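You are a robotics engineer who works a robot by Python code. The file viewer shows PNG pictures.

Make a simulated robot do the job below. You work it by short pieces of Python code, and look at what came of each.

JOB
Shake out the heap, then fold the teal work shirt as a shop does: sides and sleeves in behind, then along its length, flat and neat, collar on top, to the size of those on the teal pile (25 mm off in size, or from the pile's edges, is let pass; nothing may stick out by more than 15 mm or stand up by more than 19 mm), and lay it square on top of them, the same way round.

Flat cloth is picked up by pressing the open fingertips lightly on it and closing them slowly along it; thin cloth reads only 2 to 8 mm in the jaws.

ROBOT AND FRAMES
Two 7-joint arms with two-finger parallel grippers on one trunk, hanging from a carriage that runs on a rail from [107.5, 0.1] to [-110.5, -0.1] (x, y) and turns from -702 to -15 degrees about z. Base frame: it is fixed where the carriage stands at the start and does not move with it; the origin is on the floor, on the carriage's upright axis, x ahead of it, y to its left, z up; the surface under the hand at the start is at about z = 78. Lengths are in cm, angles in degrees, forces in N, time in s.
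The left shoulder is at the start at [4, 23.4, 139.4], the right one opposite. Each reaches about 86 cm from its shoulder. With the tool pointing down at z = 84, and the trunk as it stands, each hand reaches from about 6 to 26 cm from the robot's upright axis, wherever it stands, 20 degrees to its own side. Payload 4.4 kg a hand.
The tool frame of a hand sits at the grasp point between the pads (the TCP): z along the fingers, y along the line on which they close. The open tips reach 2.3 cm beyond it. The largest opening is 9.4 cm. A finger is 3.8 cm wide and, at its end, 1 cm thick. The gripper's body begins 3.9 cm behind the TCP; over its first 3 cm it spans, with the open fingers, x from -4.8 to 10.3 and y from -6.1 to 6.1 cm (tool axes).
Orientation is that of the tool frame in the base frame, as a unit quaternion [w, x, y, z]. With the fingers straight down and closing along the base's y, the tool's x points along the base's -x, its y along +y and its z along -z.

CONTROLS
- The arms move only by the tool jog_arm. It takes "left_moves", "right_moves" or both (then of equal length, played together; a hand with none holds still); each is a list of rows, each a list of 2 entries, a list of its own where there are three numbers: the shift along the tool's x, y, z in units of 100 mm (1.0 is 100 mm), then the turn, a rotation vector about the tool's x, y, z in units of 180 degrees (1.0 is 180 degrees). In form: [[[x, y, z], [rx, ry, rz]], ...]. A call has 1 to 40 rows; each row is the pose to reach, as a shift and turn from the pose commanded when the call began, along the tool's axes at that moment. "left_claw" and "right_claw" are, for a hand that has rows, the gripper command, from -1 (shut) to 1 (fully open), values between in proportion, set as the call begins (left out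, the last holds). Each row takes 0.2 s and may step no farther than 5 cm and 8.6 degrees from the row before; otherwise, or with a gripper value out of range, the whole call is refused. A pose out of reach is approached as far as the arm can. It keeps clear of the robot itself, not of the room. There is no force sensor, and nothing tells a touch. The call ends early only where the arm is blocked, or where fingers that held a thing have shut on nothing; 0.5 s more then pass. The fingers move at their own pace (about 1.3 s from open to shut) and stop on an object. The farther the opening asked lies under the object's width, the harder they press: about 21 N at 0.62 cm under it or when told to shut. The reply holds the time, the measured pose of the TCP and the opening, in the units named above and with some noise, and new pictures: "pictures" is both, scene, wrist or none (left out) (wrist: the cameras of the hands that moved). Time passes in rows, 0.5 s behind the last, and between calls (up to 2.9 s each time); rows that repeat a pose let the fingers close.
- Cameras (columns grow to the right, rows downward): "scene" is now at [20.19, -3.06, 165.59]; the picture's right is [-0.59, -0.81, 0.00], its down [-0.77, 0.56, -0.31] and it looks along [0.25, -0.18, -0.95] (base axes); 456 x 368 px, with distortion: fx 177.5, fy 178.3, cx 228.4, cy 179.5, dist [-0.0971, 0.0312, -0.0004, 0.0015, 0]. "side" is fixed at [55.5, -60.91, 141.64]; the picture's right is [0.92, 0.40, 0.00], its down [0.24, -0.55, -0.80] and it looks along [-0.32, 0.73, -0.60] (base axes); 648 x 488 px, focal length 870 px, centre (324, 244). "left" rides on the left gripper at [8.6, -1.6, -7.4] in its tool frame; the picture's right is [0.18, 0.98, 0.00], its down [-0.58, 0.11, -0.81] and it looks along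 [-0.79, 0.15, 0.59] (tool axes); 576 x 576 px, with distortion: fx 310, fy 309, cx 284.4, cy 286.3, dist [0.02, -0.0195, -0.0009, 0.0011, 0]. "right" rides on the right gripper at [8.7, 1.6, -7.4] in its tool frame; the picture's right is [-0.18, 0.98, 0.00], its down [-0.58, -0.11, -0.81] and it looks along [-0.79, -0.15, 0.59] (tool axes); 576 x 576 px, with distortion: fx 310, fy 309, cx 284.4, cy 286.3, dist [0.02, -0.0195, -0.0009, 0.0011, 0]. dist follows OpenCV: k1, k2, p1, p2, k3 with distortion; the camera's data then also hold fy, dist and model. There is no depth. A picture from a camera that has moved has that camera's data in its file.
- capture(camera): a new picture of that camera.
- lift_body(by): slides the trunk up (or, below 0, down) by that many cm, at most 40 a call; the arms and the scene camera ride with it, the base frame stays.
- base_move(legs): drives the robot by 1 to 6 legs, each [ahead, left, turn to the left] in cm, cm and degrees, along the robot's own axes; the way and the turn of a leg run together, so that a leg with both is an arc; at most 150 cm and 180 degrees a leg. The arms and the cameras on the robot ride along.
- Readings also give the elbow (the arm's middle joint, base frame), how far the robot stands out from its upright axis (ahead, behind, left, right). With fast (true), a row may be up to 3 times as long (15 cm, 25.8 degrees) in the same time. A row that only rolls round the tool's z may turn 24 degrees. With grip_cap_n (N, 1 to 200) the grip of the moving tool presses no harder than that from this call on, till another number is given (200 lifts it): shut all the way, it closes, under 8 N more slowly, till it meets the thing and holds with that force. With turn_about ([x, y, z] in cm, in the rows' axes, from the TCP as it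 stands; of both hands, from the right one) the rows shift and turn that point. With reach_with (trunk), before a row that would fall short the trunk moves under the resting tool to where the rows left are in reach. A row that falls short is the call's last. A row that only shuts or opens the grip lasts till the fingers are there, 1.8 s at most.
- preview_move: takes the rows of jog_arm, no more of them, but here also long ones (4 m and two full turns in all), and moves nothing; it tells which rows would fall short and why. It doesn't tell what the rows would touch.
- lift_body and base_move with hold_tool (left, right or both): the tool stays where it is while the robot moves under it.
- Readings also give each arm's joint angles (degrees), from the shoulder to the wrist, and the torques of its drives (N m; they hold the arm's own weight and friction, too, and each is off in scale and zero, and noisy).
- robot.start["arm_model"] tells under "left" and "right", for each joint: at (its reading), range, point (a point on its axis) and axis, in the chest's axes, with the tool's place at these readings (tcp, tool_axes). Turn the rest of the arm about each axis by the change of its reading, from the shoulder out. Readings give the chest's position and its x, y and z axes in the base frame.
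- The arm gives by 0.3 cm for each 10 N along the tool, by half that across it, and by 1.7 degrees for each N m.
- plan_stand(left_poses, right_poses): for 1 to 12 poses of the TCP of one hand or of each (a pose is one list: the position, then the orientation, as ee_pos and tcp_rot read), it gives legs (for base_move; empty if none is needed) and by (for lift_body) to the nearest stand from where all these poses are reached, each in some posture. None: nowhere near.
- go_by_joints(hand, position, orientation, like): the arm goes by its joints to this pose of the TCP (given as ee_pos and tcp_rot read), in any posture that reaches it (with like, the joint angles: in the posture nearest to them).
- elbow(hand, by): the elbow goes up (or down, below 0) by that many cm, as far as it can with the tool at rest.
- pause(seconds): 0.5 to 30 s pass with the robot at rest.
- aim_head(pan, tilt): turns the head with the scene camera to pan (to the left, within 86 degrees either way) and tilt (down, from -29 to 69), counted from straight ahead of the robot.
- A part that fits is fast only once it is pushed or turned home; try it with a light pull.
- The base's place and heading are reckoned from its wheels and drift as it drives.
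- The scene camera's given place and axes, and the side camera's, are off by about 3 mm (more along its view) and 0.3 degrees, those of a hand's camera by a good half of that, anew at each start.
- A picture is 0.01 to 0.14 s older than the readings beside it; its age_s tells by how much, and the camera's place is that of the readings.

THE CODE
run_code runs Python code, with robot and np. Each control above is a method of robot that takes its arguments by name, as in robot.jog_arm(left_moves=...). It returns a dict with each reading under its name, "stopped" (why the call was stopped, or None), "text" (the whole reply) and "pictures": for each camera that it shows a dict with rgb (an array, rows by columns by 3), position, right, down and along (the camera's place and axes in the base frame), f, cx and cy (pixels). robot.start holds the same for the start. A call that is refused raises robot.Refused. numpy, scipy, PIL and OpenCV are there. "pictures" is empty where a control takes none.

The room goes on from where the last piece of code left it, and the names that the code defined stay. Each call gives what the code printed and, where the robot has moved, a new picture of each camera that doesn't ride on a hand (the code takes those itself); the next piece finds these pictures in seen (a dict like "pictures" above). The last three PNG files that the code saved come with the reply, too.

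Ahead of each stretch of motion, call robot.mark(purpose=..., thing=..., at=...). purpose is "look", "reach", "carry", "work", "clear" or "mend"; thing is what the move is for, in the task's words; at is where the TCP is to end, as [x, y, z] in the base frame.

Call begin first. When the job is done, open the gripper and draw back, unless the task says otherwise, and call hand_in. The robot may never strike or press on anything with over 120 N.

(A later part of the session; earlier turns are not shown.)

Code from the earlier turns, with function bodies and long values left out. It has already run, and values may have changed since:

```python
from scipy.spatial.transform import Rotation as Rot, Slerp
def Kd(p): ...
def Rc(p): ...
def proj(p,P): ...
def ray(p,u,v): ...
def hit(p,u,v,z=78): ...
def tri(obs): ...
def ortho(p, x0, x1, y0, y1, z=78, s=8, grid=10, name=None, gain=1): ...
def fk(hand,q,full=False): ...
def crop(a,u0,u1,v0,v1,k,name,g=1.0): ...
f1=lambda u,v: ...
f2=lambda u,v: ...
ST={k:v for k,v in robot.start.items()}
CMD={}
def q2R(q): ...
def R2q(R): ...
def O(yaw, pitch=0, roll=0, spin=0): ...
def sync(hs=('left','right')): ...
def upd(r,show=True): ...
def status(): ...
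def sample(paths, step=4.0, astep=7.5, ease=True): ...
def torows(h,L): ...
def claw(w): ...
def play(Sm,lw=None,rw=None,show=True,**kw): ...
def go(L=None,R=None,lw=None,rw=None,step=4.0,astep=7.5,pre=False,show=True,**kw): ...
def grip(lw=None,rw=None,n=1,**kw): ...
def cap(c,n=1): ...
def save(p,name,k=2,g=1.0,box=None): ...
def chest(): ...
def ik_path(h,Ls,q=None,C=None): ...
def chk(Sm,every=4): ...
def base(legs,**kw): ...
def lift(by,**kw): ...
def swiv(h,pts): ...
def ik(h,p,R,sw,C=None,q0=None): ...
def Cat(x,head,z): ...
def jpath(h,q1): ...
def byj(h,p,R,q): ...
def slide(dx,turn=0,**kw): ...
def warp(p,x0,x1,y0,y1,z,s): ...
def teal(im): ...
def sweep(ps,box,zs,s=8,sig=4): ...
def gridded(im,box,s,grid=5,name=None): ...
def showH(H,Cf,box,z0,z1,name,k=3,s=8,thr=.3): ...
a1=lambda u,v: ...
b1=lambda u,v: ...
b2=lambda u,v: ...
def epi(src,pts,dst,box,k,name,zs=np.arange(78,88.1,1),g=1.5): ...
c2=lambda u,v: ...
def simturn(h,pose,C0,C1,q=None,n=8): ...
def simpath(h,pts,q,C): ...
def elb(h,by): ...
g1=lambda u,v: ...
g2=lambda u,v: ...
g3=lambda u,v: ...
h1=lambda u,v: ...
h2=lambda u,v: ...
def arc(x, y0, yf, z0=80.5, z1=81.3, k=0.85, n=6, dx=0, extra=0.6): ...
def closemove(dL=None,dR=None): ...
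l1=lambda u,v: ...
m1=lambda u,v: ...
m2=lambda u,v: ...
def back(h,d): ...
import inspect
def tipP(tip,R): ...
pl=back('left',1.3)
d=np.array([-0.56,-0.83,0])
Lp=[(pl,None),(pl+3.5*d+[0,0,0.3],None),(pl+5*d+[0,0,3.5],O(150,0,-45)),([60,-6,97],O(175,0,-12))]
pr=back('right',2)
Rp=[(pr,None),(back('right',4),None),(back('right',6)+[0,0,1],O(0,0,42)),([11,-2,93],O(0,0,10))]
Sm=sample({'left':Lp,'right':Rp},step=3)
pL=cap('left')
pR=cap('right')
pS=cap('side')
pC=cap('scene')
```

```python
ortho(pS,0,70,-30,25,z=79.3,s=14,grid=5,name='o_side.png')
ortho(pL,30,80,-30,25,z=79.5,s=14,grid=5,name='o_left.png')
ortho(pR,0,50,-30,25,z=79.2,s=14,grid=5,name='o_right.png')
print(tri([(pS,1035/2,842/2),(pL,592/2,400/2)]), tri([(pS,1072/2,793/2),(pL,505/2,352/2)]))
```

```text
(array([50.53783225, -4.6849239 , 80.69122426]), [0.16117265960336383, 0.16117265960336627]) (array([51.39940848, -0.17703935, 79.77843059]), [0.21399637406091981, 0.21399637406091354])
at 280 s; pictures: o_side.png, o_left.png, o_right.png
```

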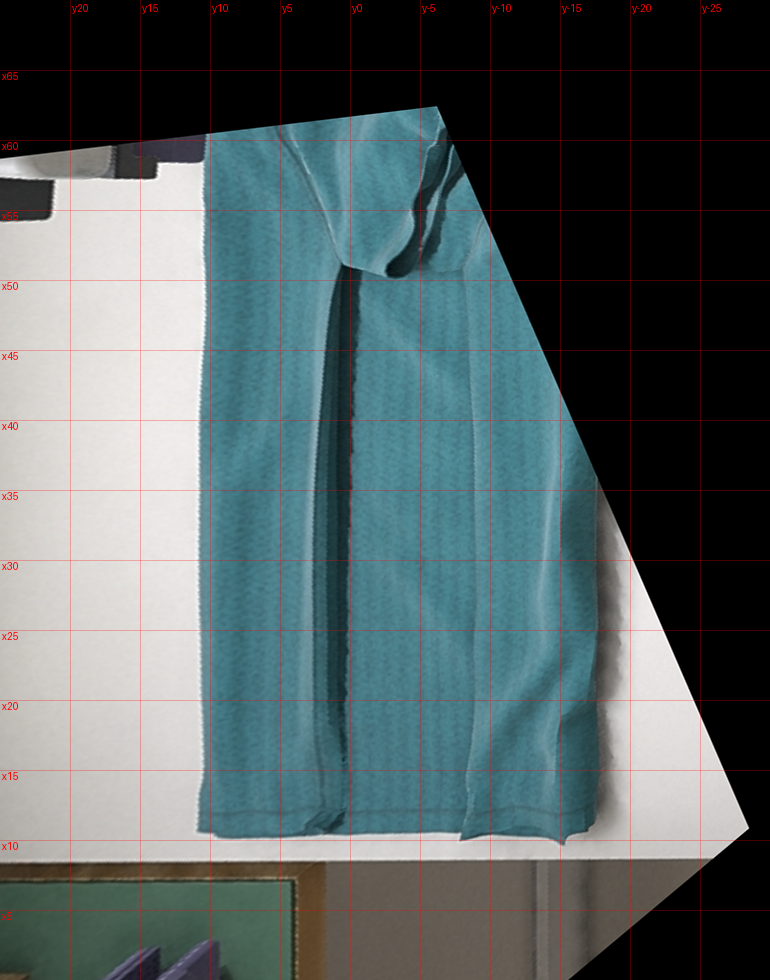

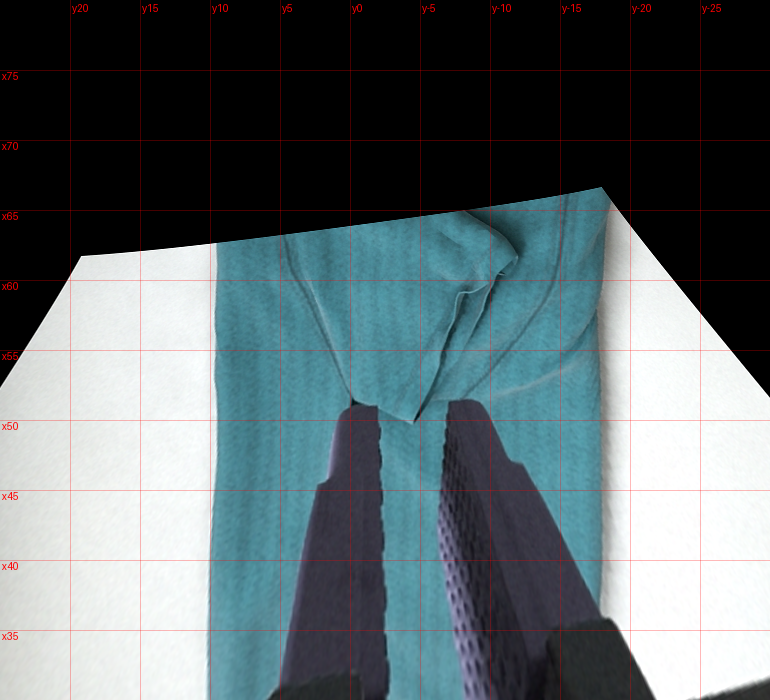

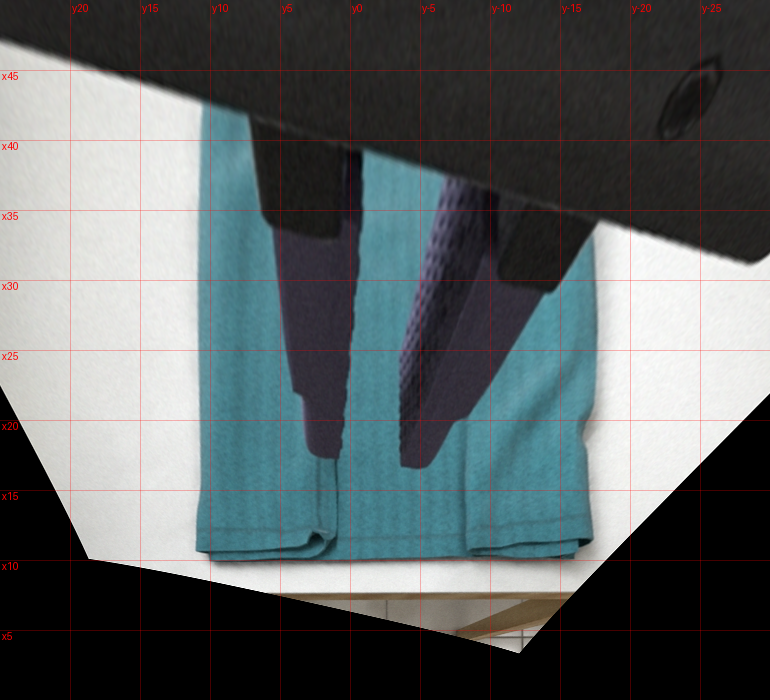

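```python
am=robot.start['arm_model']
for h in ('left','right'):
    print(h, {k:(v if k!='joints' else [(j['at'],j['range']) for j in v]) for k,v in am[h].items()} if isinstance(am[h],dict) else am[h])
import types
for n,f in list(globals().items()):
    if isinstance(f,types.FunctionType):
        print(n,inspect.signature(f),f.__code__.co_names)
print(ST.keys())
```

```text
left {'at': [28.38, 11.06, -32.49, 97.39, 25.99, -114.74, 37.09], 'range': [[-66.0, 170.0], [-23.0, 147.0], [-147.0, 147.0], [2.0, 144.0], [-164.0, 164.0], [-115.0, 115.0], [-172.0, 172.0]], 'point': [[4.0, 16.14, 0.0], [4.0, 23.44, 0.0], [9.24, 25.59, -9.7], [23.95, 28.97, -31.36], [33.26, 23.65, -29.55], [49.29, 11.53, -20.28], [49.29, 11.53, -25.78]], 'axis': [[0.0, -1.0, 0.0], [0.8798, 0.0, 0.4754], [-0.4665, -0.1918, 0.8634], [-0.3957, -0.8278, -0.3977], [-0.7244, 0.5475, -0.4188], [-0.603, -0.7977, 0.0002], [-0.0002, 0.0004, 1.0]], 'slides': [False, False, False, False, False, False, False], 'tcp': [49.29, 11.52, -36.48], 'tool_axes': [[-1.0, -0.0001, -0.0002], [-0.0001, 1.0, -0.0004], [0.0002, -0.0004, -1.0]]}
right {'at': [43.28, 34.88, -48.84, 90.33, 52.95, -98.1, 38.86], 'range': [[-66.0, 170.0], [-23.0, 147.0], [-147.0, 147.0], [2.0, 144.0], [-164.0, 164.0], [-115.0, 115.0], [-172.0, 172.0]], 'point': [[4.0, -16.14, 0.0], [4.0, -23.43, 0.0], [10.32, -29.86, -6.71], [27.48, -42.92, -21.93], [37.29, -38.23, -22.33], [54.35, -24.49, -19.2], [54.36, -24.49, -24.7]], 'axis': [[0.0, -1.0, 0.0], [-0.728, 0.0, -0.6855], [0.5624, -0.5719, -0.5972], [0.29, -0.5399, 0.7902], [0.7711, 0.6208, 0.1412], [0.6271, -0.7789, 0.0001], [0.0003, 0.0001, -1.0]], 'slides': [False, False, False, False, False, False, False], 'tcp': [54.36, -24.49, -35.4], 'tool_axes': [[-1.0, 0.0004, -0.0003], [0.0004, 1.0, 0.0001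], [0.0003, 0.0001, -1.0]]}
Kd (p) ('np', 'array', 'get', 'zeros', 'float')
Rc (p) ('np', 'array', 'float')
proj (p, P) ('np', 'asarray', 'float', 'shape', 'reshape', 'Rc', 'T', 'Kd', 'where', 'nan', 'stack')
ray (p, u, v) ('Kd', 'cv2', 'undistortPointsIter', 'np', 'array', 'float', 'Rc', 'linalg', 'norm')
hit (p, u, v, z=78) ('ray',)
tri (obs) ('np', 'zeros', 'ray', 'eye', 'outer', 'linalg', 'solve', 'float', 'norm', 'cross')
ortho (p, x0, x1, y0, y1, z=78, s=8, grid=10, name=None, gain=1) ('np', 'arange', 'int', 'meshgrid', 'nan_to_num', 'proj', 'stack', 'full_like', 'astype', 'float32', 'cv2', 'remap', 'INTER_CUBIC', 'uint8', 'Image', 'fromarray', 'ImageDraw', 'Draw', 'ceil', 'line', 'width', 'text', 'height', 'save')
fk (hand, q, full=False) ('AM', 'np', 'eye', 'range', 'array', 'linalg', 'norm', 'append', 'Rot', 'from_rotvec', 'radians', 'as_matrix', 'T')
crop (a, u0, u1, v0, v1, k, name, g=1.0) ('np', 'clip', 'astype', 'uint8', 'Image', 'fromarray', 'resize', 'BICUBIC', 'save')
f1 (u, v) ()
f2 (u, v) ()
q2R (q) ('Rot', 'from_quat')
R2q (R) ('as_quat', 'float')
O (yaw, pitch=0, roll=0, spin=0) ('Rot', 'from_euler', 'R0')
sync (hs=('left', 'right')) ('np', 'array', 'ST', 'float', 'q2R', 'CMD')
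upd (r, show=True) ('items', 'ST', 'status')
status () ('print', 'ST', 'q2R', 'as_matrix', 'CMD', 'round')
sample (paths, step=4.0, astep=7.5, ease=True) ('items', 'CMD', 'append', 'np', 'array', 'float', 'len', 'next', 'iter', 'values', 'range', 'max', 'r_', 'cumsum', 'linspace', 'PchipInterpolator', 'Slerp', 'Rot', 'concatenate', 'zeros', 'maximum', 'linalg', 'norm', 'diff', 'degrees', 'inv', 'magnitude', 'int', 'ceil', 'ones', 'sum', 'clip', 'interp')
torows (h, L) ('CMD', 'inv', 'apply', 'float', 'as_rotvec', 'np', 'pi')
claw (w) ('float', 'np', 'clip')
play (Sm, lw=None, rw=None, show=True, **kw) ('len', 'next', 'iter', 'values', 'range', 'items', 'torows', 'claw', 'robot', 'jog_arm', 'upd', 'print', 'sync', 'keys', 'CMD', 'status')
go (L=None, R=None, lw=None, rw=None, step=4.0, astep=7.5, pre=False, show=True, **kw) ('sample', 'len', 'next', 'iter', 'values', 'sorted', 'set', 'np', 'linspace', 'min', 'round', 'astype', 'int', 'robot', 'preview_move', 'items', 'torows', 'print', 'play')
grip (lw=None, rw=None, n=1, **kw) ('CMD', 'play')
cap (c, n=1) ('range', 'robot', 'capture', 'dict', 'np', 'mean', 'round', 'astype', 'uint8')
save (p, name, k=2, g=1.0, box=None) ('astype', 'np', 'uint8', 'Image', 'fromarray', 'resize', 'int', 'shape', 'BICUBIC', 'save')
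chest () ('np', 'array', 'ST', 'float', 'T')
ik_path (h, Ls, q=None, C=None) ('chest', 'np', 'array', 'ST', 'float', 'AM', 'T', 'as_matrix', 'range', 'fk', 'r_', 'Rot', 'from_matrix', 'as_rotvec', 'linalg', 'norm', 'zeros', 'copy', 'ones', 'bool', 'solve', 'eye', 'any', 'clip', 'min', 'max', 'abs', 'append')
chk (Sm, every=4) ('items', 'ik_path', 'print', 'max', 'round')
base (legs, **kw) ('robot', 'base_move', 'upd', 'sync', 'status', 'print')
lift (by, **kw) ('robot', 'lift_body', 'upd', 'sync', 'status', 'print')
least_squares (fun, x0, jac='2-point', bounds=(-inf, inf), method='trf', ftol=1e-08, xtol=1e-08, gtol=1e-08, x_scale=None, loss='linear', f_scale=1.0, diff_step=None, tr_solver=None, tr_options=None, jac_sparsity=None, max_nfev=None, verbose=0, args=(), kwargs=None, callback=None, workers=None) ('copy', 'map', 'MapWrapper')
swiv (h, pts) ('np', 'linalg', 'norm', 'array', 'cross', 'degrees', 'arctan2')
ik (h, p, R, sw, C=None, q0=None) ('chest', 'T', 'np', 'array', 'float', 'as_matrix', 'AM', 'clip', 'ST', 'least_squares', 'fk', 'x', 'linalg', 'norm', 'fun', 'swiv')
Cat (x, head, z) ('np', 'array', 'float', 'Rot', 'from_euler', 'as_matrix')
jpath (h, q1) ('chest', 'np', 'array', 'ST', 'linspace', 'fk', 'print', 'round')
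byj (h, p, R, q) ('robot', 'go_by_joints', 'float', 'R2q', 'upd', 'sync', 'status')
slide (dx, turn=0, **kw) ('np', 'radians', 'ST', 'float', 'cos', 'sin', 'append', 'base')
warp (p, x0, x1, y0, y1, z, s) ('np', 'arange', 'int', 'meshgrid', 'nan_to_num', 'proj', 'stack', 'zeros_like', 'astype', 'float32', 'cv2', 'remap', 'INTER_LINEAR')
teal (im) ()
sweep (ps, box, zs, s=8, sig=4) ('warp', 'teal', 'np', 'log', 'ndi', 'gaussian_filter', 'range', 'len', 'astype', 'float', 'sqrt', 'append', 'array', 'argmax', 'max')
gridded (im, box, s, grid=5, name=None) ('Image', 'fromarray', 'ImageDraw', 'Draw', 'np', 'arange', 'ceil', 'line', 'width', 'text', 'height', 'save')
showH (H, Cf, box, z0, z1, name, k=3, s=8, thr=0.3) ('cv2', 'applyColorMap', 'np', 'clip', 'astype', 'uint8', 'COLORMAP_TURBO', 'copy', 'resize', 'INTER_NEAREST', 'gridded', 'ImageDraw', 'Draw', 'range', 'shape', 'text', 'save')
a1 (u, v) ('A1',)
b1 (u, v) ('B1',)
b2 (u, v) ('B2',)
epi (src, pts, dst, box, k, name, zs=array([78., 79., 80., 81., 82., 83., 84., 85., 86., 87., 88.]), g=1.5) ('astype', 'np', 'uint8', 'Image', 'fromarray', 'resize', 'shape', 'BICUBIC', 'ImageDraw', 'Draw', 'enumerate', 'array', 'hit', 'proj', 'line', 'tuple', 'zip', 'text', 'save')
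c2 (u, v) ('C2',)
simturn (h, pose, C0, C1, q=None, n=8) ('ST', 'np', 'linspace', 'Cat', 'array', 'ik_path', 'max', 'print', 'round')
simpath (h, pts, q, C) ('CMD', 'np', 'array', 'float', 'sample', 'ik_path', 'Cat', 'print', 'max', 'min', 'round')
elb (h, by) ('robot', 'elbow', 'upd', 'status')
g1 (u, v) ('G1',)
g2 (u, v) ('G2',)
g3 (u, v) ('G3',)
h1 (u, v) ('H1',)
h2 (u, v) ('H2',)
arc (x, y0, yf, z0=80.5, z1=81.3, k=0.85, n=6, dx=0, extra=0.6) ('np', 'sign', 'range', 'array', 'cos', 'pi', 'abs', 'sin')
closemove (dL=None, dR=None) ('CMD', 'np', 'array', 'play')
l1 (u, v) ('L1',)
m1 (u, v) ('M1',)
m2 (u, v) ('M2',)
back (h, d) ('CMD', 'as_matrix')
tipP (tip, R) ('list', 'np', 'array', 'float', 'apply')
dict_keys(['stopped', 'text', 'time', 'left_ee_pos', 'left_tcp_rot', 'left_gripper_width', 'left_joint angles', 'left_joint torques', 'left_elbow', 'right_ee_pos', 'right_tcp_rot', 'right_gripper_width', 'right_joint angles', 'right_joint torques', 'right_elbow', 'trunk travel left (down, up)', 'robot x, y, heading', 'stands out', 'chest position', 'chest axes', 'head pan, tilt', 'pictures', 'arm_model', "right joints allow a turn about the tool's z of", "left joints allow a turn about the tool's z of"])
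at 280 s; pictures: none, as the robot has not moved
```

```python
r=ik_path('left',[(CMD['left'][0],CMD['left'][1])])
print(type(r),len(r),r[0] if isinstance(r,list) else r)
print(chest()); print(Cat(36.2,-91.6,143))
print(fk('left',np.array(ST['left_joint angles']),True))
print(ST['robot x, y, heading'],ST['trunk travel left (down, up)'],ST["left joints allow a turn about the tool's z of"])
```

```text
<class 'list'> 1 (array([  2.38790086,  61.07660587, -82.21989176, 139.24443361,
        21.36616952, -80.88402399, -11.47120111]), array([ 90.88307775,  -6.49057231, 122.24339691]), np.float64(0.0019247223536309876), array([[ 52.353158  ,  -4.31002   , 143.0396    ],
       [ 59.650968  ,  -4.47792   , 143.0396    ],
       [ 69.47193184,  -4.9291077 , 137.6074642 ],
       [ 90.88307775,  -6.49057231, 122.24339691],
       [ 81.33983571,  -7.72418765, 117.17851977],
       [ 59.69950741,  -9.36097676, 112.84581345],
       [ 59.80156557,  -8.22227465, 107.46595778]]))
(array([ 36.31,   0.06, 143.04]), array([[-0.023 ,  0.9997,  0.    ],
       [-0.9997, -0.023 , -0.0001],
       [-0.0001,  0.    ,  1.    ]]))
(array([ 36.2,   0. , 143. ]), array([[-0.02792164,  0.99961012,  0.        ],
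       [-0.99961012, -0.02792164, -0.        ],
       [-0.        ,  0.        ,  1.        ]]))
(array([  5.58845842,  23.79286687, -45.92913344]), array([[ 0.06170725,  0.97587499, -0.20942876],
       [ 0.99809403, -0.06049368,  0.01220133],
       [-0.0007622 , -0.20978247, -0.97774788]]), array([[  4.        ,  16.14      ,   0.        ],
       [  4.        ,  23.44      ,   0.        ],
       [  4.23618132,  33.2713234 ,  -5.4276513 ],
       [  5.34246124,  54.72023668, -20.77966628],
       [  6.82145961,  45.19677133, -25.81660696],
       [  8.98588826,  23.59038927, -30.09068034],
       [  7.83479622,  23.65983008, -35.46842755]]))
[36.2, -0.06, -91.6] [-56.7, 20.3] [190.0, -270.0]
at 280 s; pictures: none, as the robot has not moved
```

```python
from scipy.spatial.transform import Slerp
RNG=np.array(am['left']['range'])
def segd(a,b,c,d):
    t=np.linspace(0,1,12)[:,None];P=a+(b-a)*t;Q=c+(d-c)*t
    return np.linalg.norm(P[:,None]-Q[None],axis=2).min()
def sim(keys,q0=None,b0=None,p0=None,n=6,verbose=True):
    q={h:np.array(ST[h+'_joint angles'],float) for h in('left','right')} if q0 is None else dict(q0)
    b=np.array([ST['robot x, y, heading'][0],ST['robot x, y, heading'][2],ST['chest position'][2]]) if b0 is None else np.array(b0,float)
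    p={h:(np.array(CMD[h][0],float),CMD[h][1]) for h in q} if p0 is None else dict(p0)
    for k in keys:
        b1=np.array(k.get('b',b),float); tgt={'left':k.get('L',p['left']),'right':k.get('R',p['right'])}
        rec={h:[] for h in q};dm=99
        for t in np.linspace(0,1,n+1)[1:]:
            C=Cat(*(b+(b1-b)*t));pts={}
            for h in q:
                P=p[h][0]+(np.array(tgt[h][0],float)-p[h][0])*t
                R=Slerp([0,1],Rot.concatenate([p[h][1],tgt[h][1]]))(t)
                r=ik_path(h,[(P,R)],q[h],C)[0];q[h]=r[0];rec[h].append(r);pts[h]=np.vstack([r[3][[1,3,5]],P])
            dm=min(dm,min(segd(pts['left'][i],pts['left'][i+1],pts['right'][j],pts['right'][j+1]) for i in range(3) for j in range(3)))
        b=b1;p={h:(np.array(tgt[h][0],float),tgt[h][1]) for h in q}
        if verbose:
            s=f"{k.get('n',''):8s} d{dm:4.0f}"
            for h in q:
                E=np.array([r[1] for r in rec[h]]);Q=np.array([r[0] for r in rec[h]])
                mg=np.minimum(Q-RNG[:,0],RNG[:,1]-Q).min(0)
                s+=f" |{h[0]} err{max(r[2] for r in rec[h]):.1f} E{np.round(E[-1]).astype(int).tolist()} ymax{E[:,1].max():.0f} xmax{E[:,0].max():.0f} m{mg.min():.0f}(q{mg.argmin()+1}) q{np.round(q[h]).astype(int).tolist()}"
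            print(s)
    return q,b,p
def pair(x,z,roll,yl=7,yr=-13.5,yawl=-90,yawr=90):
    # roll>0: fingers toward -x
    return dict(L=tipP([x,yl,z],O(yawl,0,roll*np.sign(yawl))),R=tipP([x,yr,z],O(yawr,0,roll*np.sign(yawr))))
H=-91.6
K=[dict(n='mid',L=([38,6,94],O(-135)),R=([11,-9,92],O(45))),
   dict(n='hem',**pair(12,78.3,-6)),
   dict(n='up',**pair(33,94,15)),
   dict(n='slide',b=(58,H,143),**pair(55,94,15)),
   dict(n='down',**pair(72,81.5,50,6,-14.5)),
   dict(n='pick',**pair(74,78.3,8,6.5,-16)),
   dict(n='lift',**pair(58,116,0,6.5,-16))]
st=sim(K)
```

```text
mid      d  31 |l err0.0 E[71, 9, 110] ymax9 xmax88 m5(q4) q[-23, 21, -84, 120, -21, -96, 38] |r err0.0 E[-16, -18, 124] ymax-13 xmax-16 m12(q4) q[45, 52, -133, 130, 8, -66, -25]
hem      d  20 |l err2.1 E[42, 2, 110] ymax11 xmax66 m0(q2) q[-10, -23, -94, 48, -8, -75, 98] |r err0.0 E[-9, -25, 121] ymax-20 xmax-9 m2(q3) q[50, 36, -145, 105, 5, -43, -53]
up       d  20 |l err0.0 E[70, 2, 107] ymax2 xmax70 m6(q2) q[-9, 20, -100, 122, -15, -88, 98] |r err0.0 E[13, -33, 120] ymax-27 xmax13 m2(q3) q[55, 2, -128, 119, 50, -91, -49]
slide    d  20 |l err0.0 E[92, 2, 107] ymax2 xmax92 m22(q4) q[-9, 21, -100, 122, -15, -88, 98] |r err0.0 E[35, -33, 120] ymax-33 xmax35 m19(q3) q[55, 2, -127, 118, 51, -91, -49]
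down     d  20 |l err0.0 E[107, 7, 118] ymax7 xmax107 m22(q4) q[-30, 47, -65, 98, -55, 6, 128] |r err4.7 E[52, -10, 110] ymax-10 xmax52 m0(q2) q[10, -23, -88, 47, 4, -112, -97]
pick     d  21 |l err0.0 E[103, -3, 113] ymax2 xmax108 m39(q4) q[-2, 40, -105, 105, -16, -59, 110] |r err3.4 E[46, -11, 108] ymax-10 xmax52 m0(q2) q[12, -14, -88, 60, 11, -82, -97]
lift     d  22 |l err0.6 E[80, 26, 122] ymax26 xmax103 m0(q4) q[-56, 2, -87, 144, -67, -115, 44] |r err0.0 E[34, -35, 122] ymax-12 xmax41 m0(q6) q[56, 4, -91, 144, 66, -115, -47]
at 280 s; pictures: none, as the robot has not moved
```

```python
r=ik('left',[12,7,90],O(-90),0,Cat(-5,0,148));print(r)
def post(h,pose,sw,b,q0):
    r=ik(h,pose[0],pose[1],sw,Cat(*b),np.array(q0,float));return r
for Hd in (0,-25):
  for yawl in (-90,90):
    b0=(-5,Hd,146)
    P0=pair(12,88,0,yawl=yawl)
    rl=post('left',P0['L'],-10,b0,[10,10,-20,100,10,-90,-yawl]);rr=post('right',P0['R'],15,b0,[10,10,-20,100,10,-90,90])
    print('H',Hd,'yawl',yawl,rl,rr)
```

```text
(array([-24.74650694,   5.37259531, -33.51436613, 107.14605053,
        -9.27603643, -83.59054375, -56.19476963]), array([-14.29829441,  25.22190932, 112.89994798]), np.float64(8.566676973968303e-12), np.float64(1.6749601896057105e-09))
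H 0 yawl -90 (array([-29.15502748,  -0.80974221, -27.65778764, 111.56235826,
       -13.75081867, -85.7052882 , -64.68079789]), array([-16.8043831 ,  21.45494612, 111.96602149]), np.float64(3.931854744901007e-12), np.float64(-9.999999999990797)) (array([-25.26711678,  16.33876199, -32.20951557, 115.68408468,
        -0.70040984, -85.89133814, -54.24162355]), array([-14.14510375, -32.37257106, 111.95095895]), np.float64(1.9621757836449306e-13), np.float64(15.00000000000013))
H 0 yawl 90 (array([  28.48795283,   27.92060541, -102.56840214,  111.63007715,
         22.30187305,  -79.55461791, -172.        ]), array([ 14.87145811,  38.26578504, 115.33496549]), np.float64(0.16307523462554196), np.float64(73.91323835353447)) (array([-25.26711678,  16.33876199, -32.20951557, 115.68408468,
        -0.70040984, -85.89133814, -54.24162355]), array([-14.14510375, -32.37257106, 111.95095895]), np.float64(1.9621757836449306e-13), np.float64(15.00000000000013))
H -25 yawl -90 (array([-39.15851456,   2.2001355 , -19.03805645, 118.06401599,
       -10.39668909, -80.17631686, -46.9266415 ]), array([-10.64704359,  28.95432234, 115.08340535]), np.float64(5.175652531611725e-14), np.float64(-10.000000000000005)) (array([-43.32307008, -23.        ,   4.44477589,  99.1985823 ,
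        42.55986801, -26.77367658, 172.        ]), array([-24.63053535,  -0.80646163, 118.71360968]), np.float64(17.697066710389933), np.float64(-51.16225194940635))
H -25 yawl 90 (array([  -4.54681982,   37.00581477,  -69.85676665,  118.07603924,
          7.52860509,  -81.68333924, -172.        ]), array([ 15.76577923,  38.45289561, 114.33741169]), np.float64(0.11973684090732808), np.float64(49.79248612108697)) (array([-43.32307008, -23.        ,   4.44477589,  99.1985823 ,
        42.55986801, -26.77367658, 172.        ]), array([-24.63053535,  -0.80646163, 118.71360968]), np.float64(17.697066710389933), np.float64(-51.16225194940635))
at 280 s; pictures: none, as the robot has not moved
```

```python
def rotpose(pose,b0,b1):
    C0=Cat(*b0);C1=Cat(*b1)
    M=C1[1]@C0[1].T
    return (C1[0]+M@(np.array(pose[0],float)-C0[0]),Rot.from_matrix(M)*pose[1])
def trial(yawl,yawr,swl,swr,zc=137,bx=-5):
    b0=(bx,0,zc)
    kw=dict(yawl=yawl,yawr=yawr)
    P0=pair(12,88,0,**kw)
    rl=post('left',P0['L'],swl,b0,[-10,10,-20,100,0,-90,30+yawl]);rr=post('right',P0['R'],swr,b0,[-10,10,-20,100,0,-90,30-yawr])
    print('start',np.round(rl[0]),np.round(rl[1]),round(rl[2],2),np.round(rr[0]),np.round(rr[1]),round(rr[2],2))
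    K=[dict(n='hem',**pair(12,78.3,-6,**kw)),
       dict(n='up',**pair(30,93,15,**kw)),
       dict(n='slide',b=(bx+31,0,zc),**pair(61,93,15,**kw)),
       dict(n='down',**pair(72,81.5,45,6,-14.5,**kw)),
       dict(n='pick',**pair(74,78.3,8,6.5,-16,**kw)),
       dict(n='lift',**pair(60,96,-20,6.5,-16,**kw)),
       dict(n='lift2',b=(bx+31,0,zc+20),**pair(60,116,-20,6.5,-16,**kw))]
    return sim(K,dict(left=rl[0],right=rr[0]),b0,dict(left=P0['L'],right=P0['R']))
for yl in(-90,90):
    st=trial(yl,90,-10,15)
```

```text
start [ -30.   -1.  -32.  127.  -16. -101.  -65.] [-17.  21. 103.] 0.0 [ -25.   18.  -33.  132.    0. -101.  -53.] [-14. -33. 103.] 0.0
hem      d  20 |l err0.0 E[-17, 23, 103] ymax23 xmax-17 m18(q6) q[-30, 2, -31, 111, -16, -79, -60] |r err0.0 E[-15, -34, 104] ymax-34 xmax-14 m15(q4) q[-26, 19, -35, 115, -5, -79, -50]
up       d  20 |l err3.1 E[1, 8, 103] ymax22 xmax1 m0(q2) q[-2, -23, -8, 108, -24, -115, -90] |r err0.0 E[13, -37, 105] ymax-30 xmax13 m0(q6) q[19, 24, -44, 110, 44, -115, -36]
slide    d  20 |l err3.1 E[32, 8, 103] ymax8 xmax32 m0(q2) q[-2, -23, -8, 108, -24, -115, -90] |r err0.0 E[44, -37, 105] ymax-37 xmax44 m0(q6) q[19, 24, -44, 110, 44, -115, -36]
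down     d  20 |l err3.3 E[58, 14, 114] ymax14 xmax58 m0(q2) q[46, -16, 21, 14, -21, -102, -78] |r err0.0 E[59, -21, 113] ymax-21 xmax59 m0(q6) q[46, -1, -49, 20, 51, -104, -74]
pick     d  21 |l err0.0 E[45, 9, 106] ymax14 xmax58 m0(q2) q[21, -23, 11, 59, -25, -87, -87] |r err0.0 E[50, -32, 106] ymax-24 xmax56 m12(q6) q[30, 17, -50, 66, 38, -84, -57]
lift     d  22 |l err0.0 E[23, 8, 103] ymax9 xmax40 m0(q2) q[-17, -22, -18, 126, -29, -93, -90] |r err0.0 E[38, -44, 107] ymax-35 xmax47 m12(q4) q[12, 37, -51, 132, 15, -97, -29]
lift2    d  22 |l err0.0 E[23, 8, 123] ymax8 xmax23 m1(q2) q[-17, -22, -18, 126, -29, -93, -90] |r err0.0 E[38, -44, 127] ymax-44 xmax38 m12(q4) q[12, 37, -51, 132, 15, -97, -29]
start [ -30.   -1.  -32.  127.  -16. -101.  115.] [-17.  21. 103.] 0.0 [ -25.   18.  -33.  132.    0. -101.  -53.] [-14. -33. 103.] 0.0
hem      d  20 |l err0.0 E[-18, 23, 103] ymax23 xmax-17 m18(q6) q[-30, 2, -31, 111, -16, -79, 120] |r err0.0 E[-15, -34, 104] ymax-34 xmax-14 m15(q4) q[-26, 19, -35, 115, -5, -79, -50]
up       d  20 |l err3.1 E[1, 8, 103] ymax22 xmax1 m0(q2) q[-2, -23, -8, 108, -24, -115, 90] |r err0.0 E[13, -37, 105] ymax-30 xmax13 m0(q6) q[19, 24, -44, 110, 44, -115, -36]
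slide    d  20 |l err3.1 E[32, 8, 103] ymax8 xmax32 m0(q2) q[-2, -23, -8, 108, -24, -115, 90] |r err0.0 E[44, -37, 105] ymax-37 xmax44 m0(q6) q[19, 24, -44, 110, 44, -115, -36]
down     d  20 |l err3.3 E[58, 14, 114] ymax14 xmax58 m0(q2) q[46, -17, 21, 15, -21, -103, 101] |r err0.0 E[59, -21, 113] ymax-21 xmax59 m0(q6) q[46, -1, -49, 20, 51, -104, -74]
pick     d  21 |l err0.0 E[45, 9, 106] ymax14 xmax58 m0(q2) q[21, -23, 11, 59, -25, -87, 93] |r err0.0 E[50, -32, 106] ymax-24 xmax56 m12(q6) q[30, 17, -50, 66, 38, -84, -57]
lift     d  22 |l err0.0 E[23, 8, 103] ymax9 xmax40 m0(q2) q[-17, -22, -18, 126, -29, -93, 90] |r err0.0 E[38, -44, 107] ymax-35 xmax47 m12(q4) q[12, 37, -51, 132, 15, -97, -29]
lift2    d  22 |l err0.0 E[23, 8, 123] ymax8 xmax23 m1(q2) q[-17, -22, -18, 126, -29, -93, 90] |r err0.0 E[38, -44, 127] ymax-44 xmax38 m12(q4) q[12, 37, -51, 132, 15, -97, -29]
at 280 s; pictures: none, as the robot has not moved
```

```python
def trial(yawl,yawr,swl,swr,zc=152,bx=3,sl=38,xu=27,zu=91,ru=5,zl=162):
    b0=(bx,0,zc)
    kw=dict(yawl=yawl,yawr=yawr)
    P0=pair(12,88,0,**kw)
    rl=post('left',P0['L'],swl,b0,[-10,10,-20,100,0,-90,30+yawl]);rr=post('right',P0['R'],swr,b0,[-10,10,-20,100,0,-90,30-yawr])
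    print('start',np.round(rl[0]),np.round(rl[1]),round(rl[2],2),np.round(rr[0]),np.round(rr[1]),round(rr[2],2))
    K=[dict(n='hem',**pair(12,78.3,-6,**kw)),
       dict(n='up',**pair(xu,zu,ru,**kw)),
       dict(n='slide',b=(bx+sl,0,zc),**pair(xu+sl,zu,ru,**kw)),
       dict(n='down',**pair(72,81.5,45,6,-14.5,**kw)),
       dict(n='pick',**pair(74,78.3,8,6.5,-16,**kw)),
       dict(n='lift',**pair(68,116-(zl-zc),-25,6.5,-16,**kw)),
       dict(n='lift2',b=(bx+sl,0,zl),**pair(68,116,-25,6.5,-16,**kw))]
    return sim(K,dict(left=rl[0],right=rr[0]),b0,dict(left=P0['L'],right=P0['R']))
st=trial(-90,90,0,15)
st=trial(-90,90,15,25,bx=8,sl=36)
st=trial(-90,90,10,25,bx=10,sl=33,xu=30,zu=93,zc=150,zl=150)
```

```text
start [-29.  11. -41. 103. -12. -74. -45.] [ -9.  29. 119.] 0.0 [-31.  20. -39. 107.  -5. -71. -46.] [ -9. -35. 120.] 0.0
hem      d  20 |l err0.0 E[-7, 26, 117] ymax29 xmax-7 m31(q2) q[-25, 8, -41, 80, -18, -53, -39] |r err0.0 E[-7, -31, 118] ymax-31 xmax-7 m36(q1) q[-26, 15, -39, 84, -12, -51, -41]
up       d  20 |l err0.0 E[3, 26, 115] ymax27 xmax3 m25(q6) q[-11, 7, -36, 99, 2, -90, -54] |r err0.0 E[3, -32, 116] ymax-32 xmax3 m27(q6) q[-11, 17, -35, 103, 10, -88, -53]
slide    d  20 |l err0.0 E[41, 26, 115] ymax26 xmax41 m25(q6) q[-11, 7, -36, 99, 2, -90, -54] |r err0.0 E[41, -32, 116] ymax-32 xmax41 m27(q6) q[-11, 17, -35, 103, 10, -88, -53]
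down     d  20 |l err1.5 E[67, 14, 123] ymax25 xmax67 m4(q4) q[32, -13, -24, 6, 20, -81, -75] |r err0.2 E[66, -19, 121] ymax-19 xmax66 m8(q4) q[31, -5, -31, 10, 28, -84, -80]
pick     d  21 |l err0.5 E[53, 20, 116] ymax20 xmax66 m8(q4) q[9, -3, -31, 51, 6, -67, -62] |r err0.0 E[52, -27, 115] ymax-22 xmax62 m23(q2) q[7, 9, -34, 58, 17, -68, -65]
lift     d  22 |l err0.0 E[36, 27, 116] ymax27 xmax48 m17(q4) q[-17, 9, -41, 127, -21, -88, -52] |r err0.0 E[36, -38, 118] ymax-30 xmax48 m11(q4) q[-19, 25, -34, 133, -8, -84, -48]
lift2    d  22 |l err0.0 E[36, 27, 126] ymax27 xmax36 m17(q4) q[-17, 9, -41, 127, -21, -88, -52] |r err0.0 E[36, -38, 128] ymax-38 xmax36 m11(q4) q[-19, 25, -34, 133, -8, -84, -48]
start [-21.  23. -63. 104.  -9. -74. -23.] [  1.  35. 118.] 0.0 [-25.  30. -56. 108.  -6. -70. -27.] [ -1. -40. 121.] 0.0
hem      d  20 |l err0.0 E[2, 31, 117] ymax35 xmax2 m40(q2) q[-18, 17, -63, 80, -18, -56, -16] |r err0.0 E[0, -36, 119] ymax-36 xmax-0 m40(q4) q[-23, 23, -56, 84, -16, -51, -21]
up       d  20 |l err0.0 E[11, 34, 116] ymax34 xmax11 m28(q6) q[-5, 20, -56, 103, 11, -87, -33] |r err0.0 E[9, -39, 118] ymax-37 xmax9 m31(q6) q[-8, 28, -51, 107, 15, -84, -37]
slide    d  20 |l err0.0 E[47, 34, 116] ymax34 xmax47 m28(q6) q[-5, 20, -56, 103, 11, -87, -33] |r err0.0 E[45, -39, 118] ymax-39 xmax45 m31(q6) q[-8, 28, -51, 107, 15, -84, -37]
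down     d  20 |l err0.2 E[68, 14, 121] ymax32 xmax68 m8(q4) q[29, -11, -46, 10, 42, -82, -72] |r err0.0 E[64, -24, 118] ymax-24 xmax64 m23(q6) q[22, 4, -47, 33, 44, -90, -70]
pick     d  21 |l err0.0 E[57, 25, 116] ymax25 xmax65 m18(q2) q[12, 6, -54, 57, 22, -65, -47] |r err0.0 E[56, -32, 116] ymax-26 xmax62 m27(q6) q[9, 16, -50, 64, 26, -65, -54]
lift     d  22 |l err0.0 E[47, 36, 117] ymax36 xmax54 m15(q4) q[-3, 24, -63, 129, -15, -96, -27] |r err0.0 E[44, -44, 121] ymax-35 xmax52 m8(q4) q[-12, 37, -51, 136, -9, -86, -30]
lift2    d  22 |l err0.0 E[47, 36, 127] ymax36 xmax47 m15(q4) q[-3, 24, -63, 129, -15, -96, -27] |r err0.0 E[44, -44, 131] ymax-44 xmax44 m8(q4) q[-12, 37, -51, 136, -9, -86, -30]
start [-23.  24. -64. 108. -11. -77. -21.] [  1.  36. 117.] 0.0 [-24.  33. -62. 112.  -8. -72. -21.] [  2. -42. 120.] 0.0
hem      d  20 |l err0.0 E[2, 33, 115] ymax36 xmax2 m40(q4) q[-21, 18, -64, 85, -19, -59, -15] |r err0.0 E[2, -38, 117] ymax-38 xmax2 m36(q4) q[-22, 27, -63, 89, -17, -55, -15]
up       d  20 |l err0.0 E[13, 34, 114] ymax35 xmax13 m21(q6) q[-4, 20, -54, 110, 12, -94, -33] |r err0.0 E[14, -40, 116] ymax-39 xmax14 m26(q6) q[-4, 31, -54, 114, 19, -89, -32]
slide    d  20 |l err0.0 E[46, 34, 114] ymax34 xmax46 m21(q6) q[-4, 20, -54, 110, 12, -94, -33] |r err0.0 E[47, -40, 116] ymax-40 xmax47 m26(q6) q[-4, 31, -54, 114, 19, -89, -32]
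down     d  20 |l err0.0 E[65, 18, 117] ymax32 xmax65 m18(q2) q[25, -5, -46, 28, 41, -91, -65] |r err0.0 E[63, -26, 116] ymax-26 xmax63 m20(q6) q[23, 7, -51, 41, 49, -94, -66]
pick     d  21 |l err0.0 E[56, 26, 114] ymax26 xmax63 m21(q2) q[11, 7, -53, 62, 21, -70, -47] |r err0.0 E[56, -33, 115] ymax-28 xmax62 m25(q6) q[11, 19, -54, 68, 29, -67, -51]
lift     d  19 |l err0.4 E[44, 26, 113] ymax34 xmax53 m0(q4) q[-8, 7, -50, 144, -23, -115, -53] |r err4.7 E[62, -45, 123] ymax-38 xmax62 m0(q4) q[28, 40, -78, 144, 14, -109, -5]
lift2    d  19 |l err0.4 E[44, 26, 113] ymax26 xmax44 m0(q4) q[-8, 7, -50, 144, -23, -115, -53] |r err4.7 E[76, -43, 136] ymax-43 xmax76 m0(q4) q[68, 35, -120, 144, 27, -97, 28]
at 280 s; pictures: none, as the robot has not moved
```

```python
bnow=(36.2,-91.6,143.04); bH=(4,0,151)
P0=pair(12.5,94,0)
def unride(pose):
    return rotpose(pose,bH,bnow)
Ln=unride(P0['L']);Rn=unride(P0['R'])
print(np.round(Ln[0],1),np.round(Rn[0],1))
rl=post('left',Ln,-7,bnow,[-25,8,-41,100,-12,-74,-45]);print(rl)
jpath('left',rl[0])
def pairP(yt,z,roll,xl=108.3,xr=85.8,sk=-5.5):
    # tips along pile frame; roll>0 fingers toward -y
    u=np.array([np.cos(np.radians(sk)),np.sin(np.radians(sk)),0]);v=np.array([-u[1],u[0],0]);c=np.array([97.3,0,0])
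    return dict(L=tipP(c+11.25*u+yt*v+[0,0,z],O(180+sk,0,roll)),R=tipP(c-11.25*u+yt*v+[0,0,z],O(sk,0,-roll)))
q0=dict(left=rl[0],right=np.array(ST['right_joint angles'],float))
st=sim([dict(n='right',R=Rn)],q0,bnow,dict(left=Ln,right=CMD['right']))
# ride
q,b,p=st
for t in np.linspace(0,1,7):
    bb=np.array(bnow)+(np.array(bH)-bnow)*t
    C=Cat(*bb);print(np.round(bb),[np.round(C[0]+C[1]@fk(h,q[h],True)[2][3]).tolist() for h in q])
K=[dict(n='hem',**pair(12,78.3,-6)),
   dict(n='up',**pair(27,91,5)),
   dict(n='slide',b=(42,0,151),**pair(65,91,5)),
   dict(n='down',**pair(72,81.5,45,6,-14.5)),
   dict(n='pick',**pair(74,78.3,8,6.5,-16)),
   dict(n='lift',**pair(70,105,-25,11.25,-11.25)),
   dict(n='lift2',b=(42,0,162),**pair(70,116,-25,11.25,-11.25))]
st2=sim(K,q,bH,dict(left=P0['L'],right=P0['R']))
q,b,p=st2
bP=(97,-95.5,162)
for t in np.linspace(0,1,7):
    bb=np.array(b)+(np.array(bP)-b)*t
    C=Cat(*bb);print(np.round(bb),[np.round(C[0]+C[1]@fk(h,q[h],True)[2][3]).tolist() for h in q])
pp={h:rotpose(p[h],b,bP) for h in p};print(pp['left'][0],pp['right'][0])
K=[dict(n='start',**pairP(-30,114,25)),dict(n='mid',b=(97,-95.5,152),**pairP(-17,99,35)),dict(n='end',**pairP(0,83,52))]
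st3=sim(K,q,bP,pp)
```

```text
[43.  -8.7 88.3] [22.5 -8.1 88.3]
(array([-34.88978993,  10.70574593, -39.94683088, 117.01832369,
       -14.59423448, -83.59758896, -49.42199517]), array([ 65.03301618,  14.48719981, 111.17638942]), np.float64(3.946015305949858e-14), np.float64(-6.999999999999974))
  tcp [60.  -6.1 97.1] elbow [ 90.9  -6.5 122.3]
  tcp [54.3 -7.9 94.7] elbow [ 86.9  -3.7 117.2]
  tcp [49.4 -9.3 93.1] elbow [ 82.2   0.2 113.3]
  tcp [ 45.8 -10.3  91.7] elbow [ 76.8   4.9 111. ]
  tcp [ 43.7 -10.2  90.1] elbow [ 71.1   9.9 110.3]
  tcp [43.1 -8.6 88.3] elbow [ 65.1  14.7 111.2]
right    d  20 |l err0.0 E[65, 14, 111] ymax14 xmax65 m27(q4) q[-35, 11, -40, 117, -15, -84, -49] |r err0.0 E[-8, -16, 114] ymax-13 xmax-8 m13(q4) q[28, 36, -115, 121, 12, -78, 18]
[ 36. -92. 143.] [[65.0, 14.0, 111.0], [-8.0, -16.0, 114.0]]
[ 31. -76. 144.] [[55.0, 22.0, 113.0], [-7.0, -27.0, 116.0]]
[ 25. -61. 146.] [[43.0, 27.0, 114.0], [-4.0, -36.0, 117.0]]
[ 20. -46. 147.] [[30.0, 31.0, 115.0], [1.0, -43.0, 118.0]]
[ 15. -31. 148.] [[16.0, 32.0, 116.0], [8.0, -46.0, 120.0]]
[  9. -15. 150.] [[2.0, 31.0, 118.0], [15.0, -46.0, 121.0]]
[  4.   0. 151.] [[-11.0, 28.0, 119.0], [22.0, -43.0, 122.0]]
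hem      d  20 |l err0.0 E[-7, 26, 117] ymax28 xmax-7 m30(q2) q[-28, 7, -39, 83, -20, -53, -41] |r err0.0 E[18, -37, 118] ymax-37 xmax21 m28(q4) q[19, 26, -116, 87, 1, -58, 23]
up       d  20 |l err0.0 E[2, 25, 114] ymax27 xmax2 m23(q6) q[-13, 6, -34, 102, 0, -92, -56] |r err0.0 E[29, -42, 126] ymax-39 xmax29 m32(q3) q[43, 33, -112, 106, 38, -64, 3]
slide    d  20 |l err0.0 E[40, 25, 114] ymax25 xmax40 m23(q6) q[-13, 6, -34, 102, 0, -92, -56] |r err0.0 E[67, -42, 126] ymax-42 xmax67 m35(q3) q[43, 33, -112, 106, 38, -64, 3]
down     d  20 |l err0.4 E[67, 14, 121] ymax24 xmax67 m8(q4) q[30, -13, -22, 10, 18, -84, -74] |r err0.0 E[69, -25, 121] ymax-25 xmax70 m29(q4) q[38, 6, -103, 31, 98, -77, -66]
pick     d  21 |l err0.0 E[53, 20, 114] ymax20 xmax63 m13(q2) q[6, -3, -30, 57, 5, -70, -62] |r err0.0 E[69, -34, 123] ymax-27 xmax69 m32(q3) q[41, 20, -115, 64, 62, -42, -25]
lift     d  22 |l err0.0 E[36, 30, 115] ymax30 xmax48 m14(q4) q[-19, 13, -34, 130, -15, -86, -55] |r err0.0 E[71, -42, 129] ymax-37 xmax71 m14(q4) q[51, 34, -114, 130, 11, -89, 20]
lift2    d  22 |l err0.0 E[36, 30, 126] ymax30 xmax36 m14(q4) q[-19, 13, -34, 130, -15, -86, -55] |r err0.0 E[71, -42, 140] ymax-42 xmax71 m14(q4) q[51, 34, -114, 130, 11, -89, 20]
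[ 42.   0. 162.] [[36.0, 30.0, 126.0], [71.0, -42.0, 140.0]]
[ 51. -16. 162.] [[54.0, 31.0, 126.0], [67.0, -48.0, 140.0]]
[ 60. -32. 162.] [[72.0, 29.0, 126.0], [62.0, -51.0, 140.0]]
[ 70. -48. 162.] [[88.0, 25.0, 126.0], [58.0, -49.0, 140.0]]
[ 79. -64. 162.] [[103.0, 18.0, 126.0], [54.0, -44.0, 140.0]]
[ 88. -80. 162.] [[117.0, 11.0, 126.0], [52.0, -36.0, 140.0]]
[ 97. -96. 162.] [[128.0, 3.0, 126.0], [53.0, -24.0, 140.0]]
[105.60769034 -27.98181126 118.08450791] [ 83.21127588 -25.82528183 118.08450791]
start    d  22 |l err0.0 E[128, 1, 126] ymax2 xmax128 m15(q4) q[-17, 13, -33, 125, -13, -83, -55] |r err0.0 E[53, -25, 140] ymax-24 xmax53 m15(q4) q[51, 33, -114, 125, 12, -85, 19]
mid      d  22 |l err0.0 E[132, 13, 122] ymax13 xmax132 m18(q4) q[-39, 18, -38, 122, -39, -57, -38] |r err0.0 E[56, -18, 123] ymax-18 xmax56 m16(q6) q[34, 28, -126, 121, -17, -99, 30]
end      d  22 |l err0.0 E[127, 15, 122] ymax18 xmax131 m19(q1) q[-39, 12, -46, 68, -111, -51, 42] |r err0.0 E[68, -1, 115] ymax-1 xmax68 m13(q3) q[4, 11, -134, 67, -39, -98, 54]
at 280 s; pictures: none, as the robot has not moved
```

```python
robot.mark(purpose='reach',thing='hem of the teal work shirt',at=[12,7,80.7])
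Ln=(np.array([43.0,-8.7,91.0]),Ln[1])
rl=post('left',Ln,-12,bnow,[-35,8,-35,117,-12,-84,-55]);print(rl)
jpath('left',rl[0])
C=chest(); e=fk('left',rl[0],True)[2][3];print('elbow radius',np.hypot(*e[:2]))
byj('left',Ln[0],Ln[1],rl[0].tolist())
```

```text
(array([-37.84660807,   8.34542515, -37.95159147, 121.93357246,
       -16.70088105, -86.73383125, -53.55050311]), array([ 63.6291124 ,  16.18979429, 112.04443465]), np.float64(1.4655621251579003e-13), np.float64(-11.99999999999548))
  tcp [60.  -6.1 97.1] elbow [ 90.9  -6.5 122.3]
  tcp [53.7 -7.7 95.3] elbow [ 86.7  -3.5 117. ]
  tcp [48.5 -9.1 94.3] elbow [ 81.7   0.9 113.1]
  tcp [ 44.9 -10.1  93.5] elbow [ 76.1   6.  110.9]
  tcp [ 43.2 -10.2  92.4] elbow [ 70.   11.4 110.6]
  tcp [43.2 -8.6 91. ] elbow [ 63.7  16.4 112. ]
elbow radius 31.85067732391754
t 282.3 stopped None base [36.21, -0.06, -91.6] chest z 142.96 out [27.0, 25.0, 35.0, 61.0]
  left [43.02, -8.7, 91.04] cmd [43.  -8.7 91. ] z [ 0. -0. -1.] x [ 1.   -0.03  0.  ] w 1.79 elb [64.0, 15.9, 111.7] q [-37.0, 9.0, -39.0, 122.0, -16.7, -87.5, -52.6]
  right [11.04, -2.07, 93.05] cmd [11. -2. 93.] z [-0.    0.18 -0.98] x [-1.  0.  0.] w 1.82 elb [-17.6, -12.5, 122.8] q [30.2, 57.4, -122.8, 132.8, 12.2, -68.5, 11.6]
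at 282 s; pictures: scene, side
```

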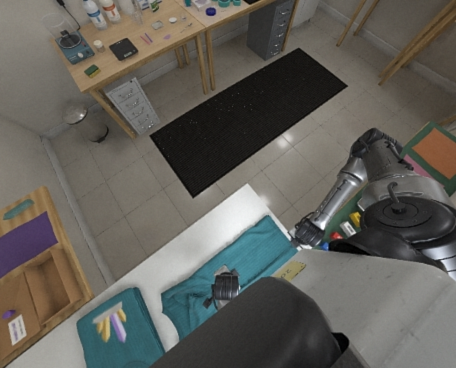

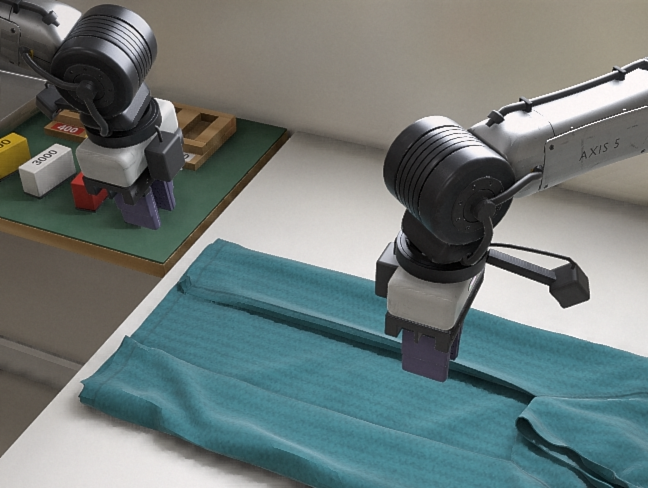

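```python
for dz in (8,10,12):
    q,b,p=sim([dict(n='lift',b=(36.2,-91.6,143+dz))])
    e=fk('left',q['left'],True)[2][3];print(dz,np.round(e,1),np.hypot(*e[:2]))
```

```text
lift     d  32 |l err0.0 E[64, 14, 119] ymax16 xmax64 m24(q4) q[-34, 9, -37, 107, -14, -75, -50] |r err0.0 E[-15, -13, 127] ymax-12 xmax-15 m14(q4) q[27, 51, -122, 117, 13, -59, 12]
8 [-14.6  27.2 -32.4] 30.843841877625643
lift     d  32 |l err0.0 E[64, 13, 120] ymax16 xmax64 m25(q4) q[-33, 8, -37, 103, -14, -72, -50] |r err0.0 E[-14, -13, 128] ymax-12 xmax-14 m14(q4) q[26, 49, -122, 113, 13, -57, 12]
10 [-14.   26.9 -32.8] 30.34195974983011
lift     d  32 |l err0.0 E[63, 13, 122] ymax15 xmax64 m26(q4) q[-31, 8, -37, 98, -14, -69, -49] |r err0.0 E[-13, -13, 129] ymax-13 xmax-13 m15(q4) q[25, 47, -122, 109, 13, -54, 12]
12 [-13.3  26.6 -33.2] 29.714812348032982
at 282 s; pictures: none, as the robot has not moved
```

```python
lift(10,hold_tool='both')
e=np.array(ST['left_elbow'][:2])-np.array(ST['robot x, y, heading'][:2]);print('elbow radius',np.hypot(*e))
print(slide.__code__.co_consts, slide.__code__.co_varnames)
```

```text
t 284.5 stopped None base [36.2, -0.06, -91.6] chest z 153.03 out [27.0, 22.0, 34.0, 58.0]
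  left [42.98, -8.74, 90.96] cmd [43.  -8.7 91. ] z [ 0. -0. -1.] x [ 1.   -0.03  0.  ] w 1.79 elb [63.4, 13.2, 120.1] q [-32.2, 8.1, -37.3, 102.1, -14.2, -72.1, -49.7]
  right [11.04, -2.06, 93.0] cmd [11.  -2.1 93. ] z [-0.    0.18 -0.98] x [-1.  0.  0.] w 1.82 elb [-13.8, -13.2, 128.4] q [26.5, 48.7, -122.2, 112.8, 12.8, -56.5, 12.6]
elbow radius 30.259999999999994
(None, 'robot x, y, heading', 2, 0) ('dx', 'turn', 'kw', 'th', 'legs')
at 285 s; pictures: scene, side
```

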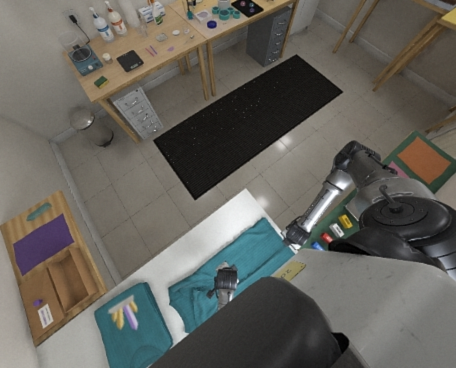

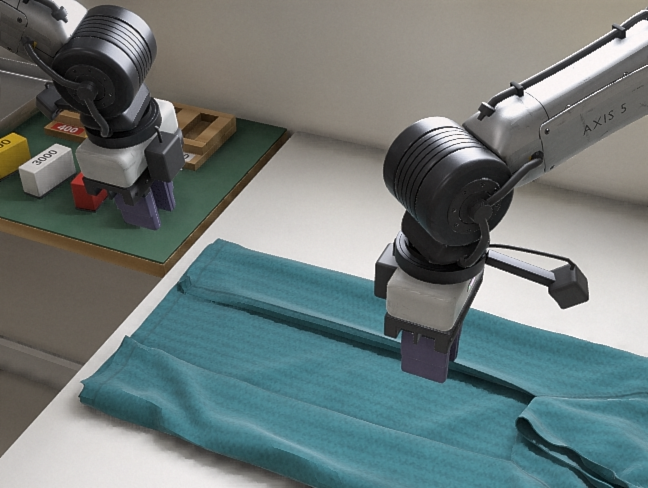

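```python
base([[0,0,91.6],[-32,0,0]])
pC=cap('scene',3);pS=cap('side')
ortho(pC,0,120,-40,40,z=79.5,s=9,grid=10,name='o_scene.png')
save(pC,'scene.png',k=3)
```

```text
t 290.8 stopped None base [3.71, -0.32, 0.4] chest z 153.03 out [27.0, 22.0, 34.0, 58.0]
  left [12.5, 6.88, 91.0] cmd [12.5  6.9 91. ] z [ 0.  0. -1.] x [-0.  1.  0.] w 1.79 elb [-10.0, 26.7, 120.1] q [-32.2, 8.1, -37.3, 102.2, -14.2, -72.2, -49.8]
  right [6.76, -25.26, 93.01] cmd [  6.8 -25.3  93. ] z [-0.18 -0.01 -0.98] x [ 0.03 -1.    0.  ] w 1.82 elb [18.6, -49.8, 128.4] q [26.5, 48.7, -122.2, 112.8, 12.8, -56.5, 12.6]
at 291 s; pictures: scene, side, o_scene.png, scene.png
```

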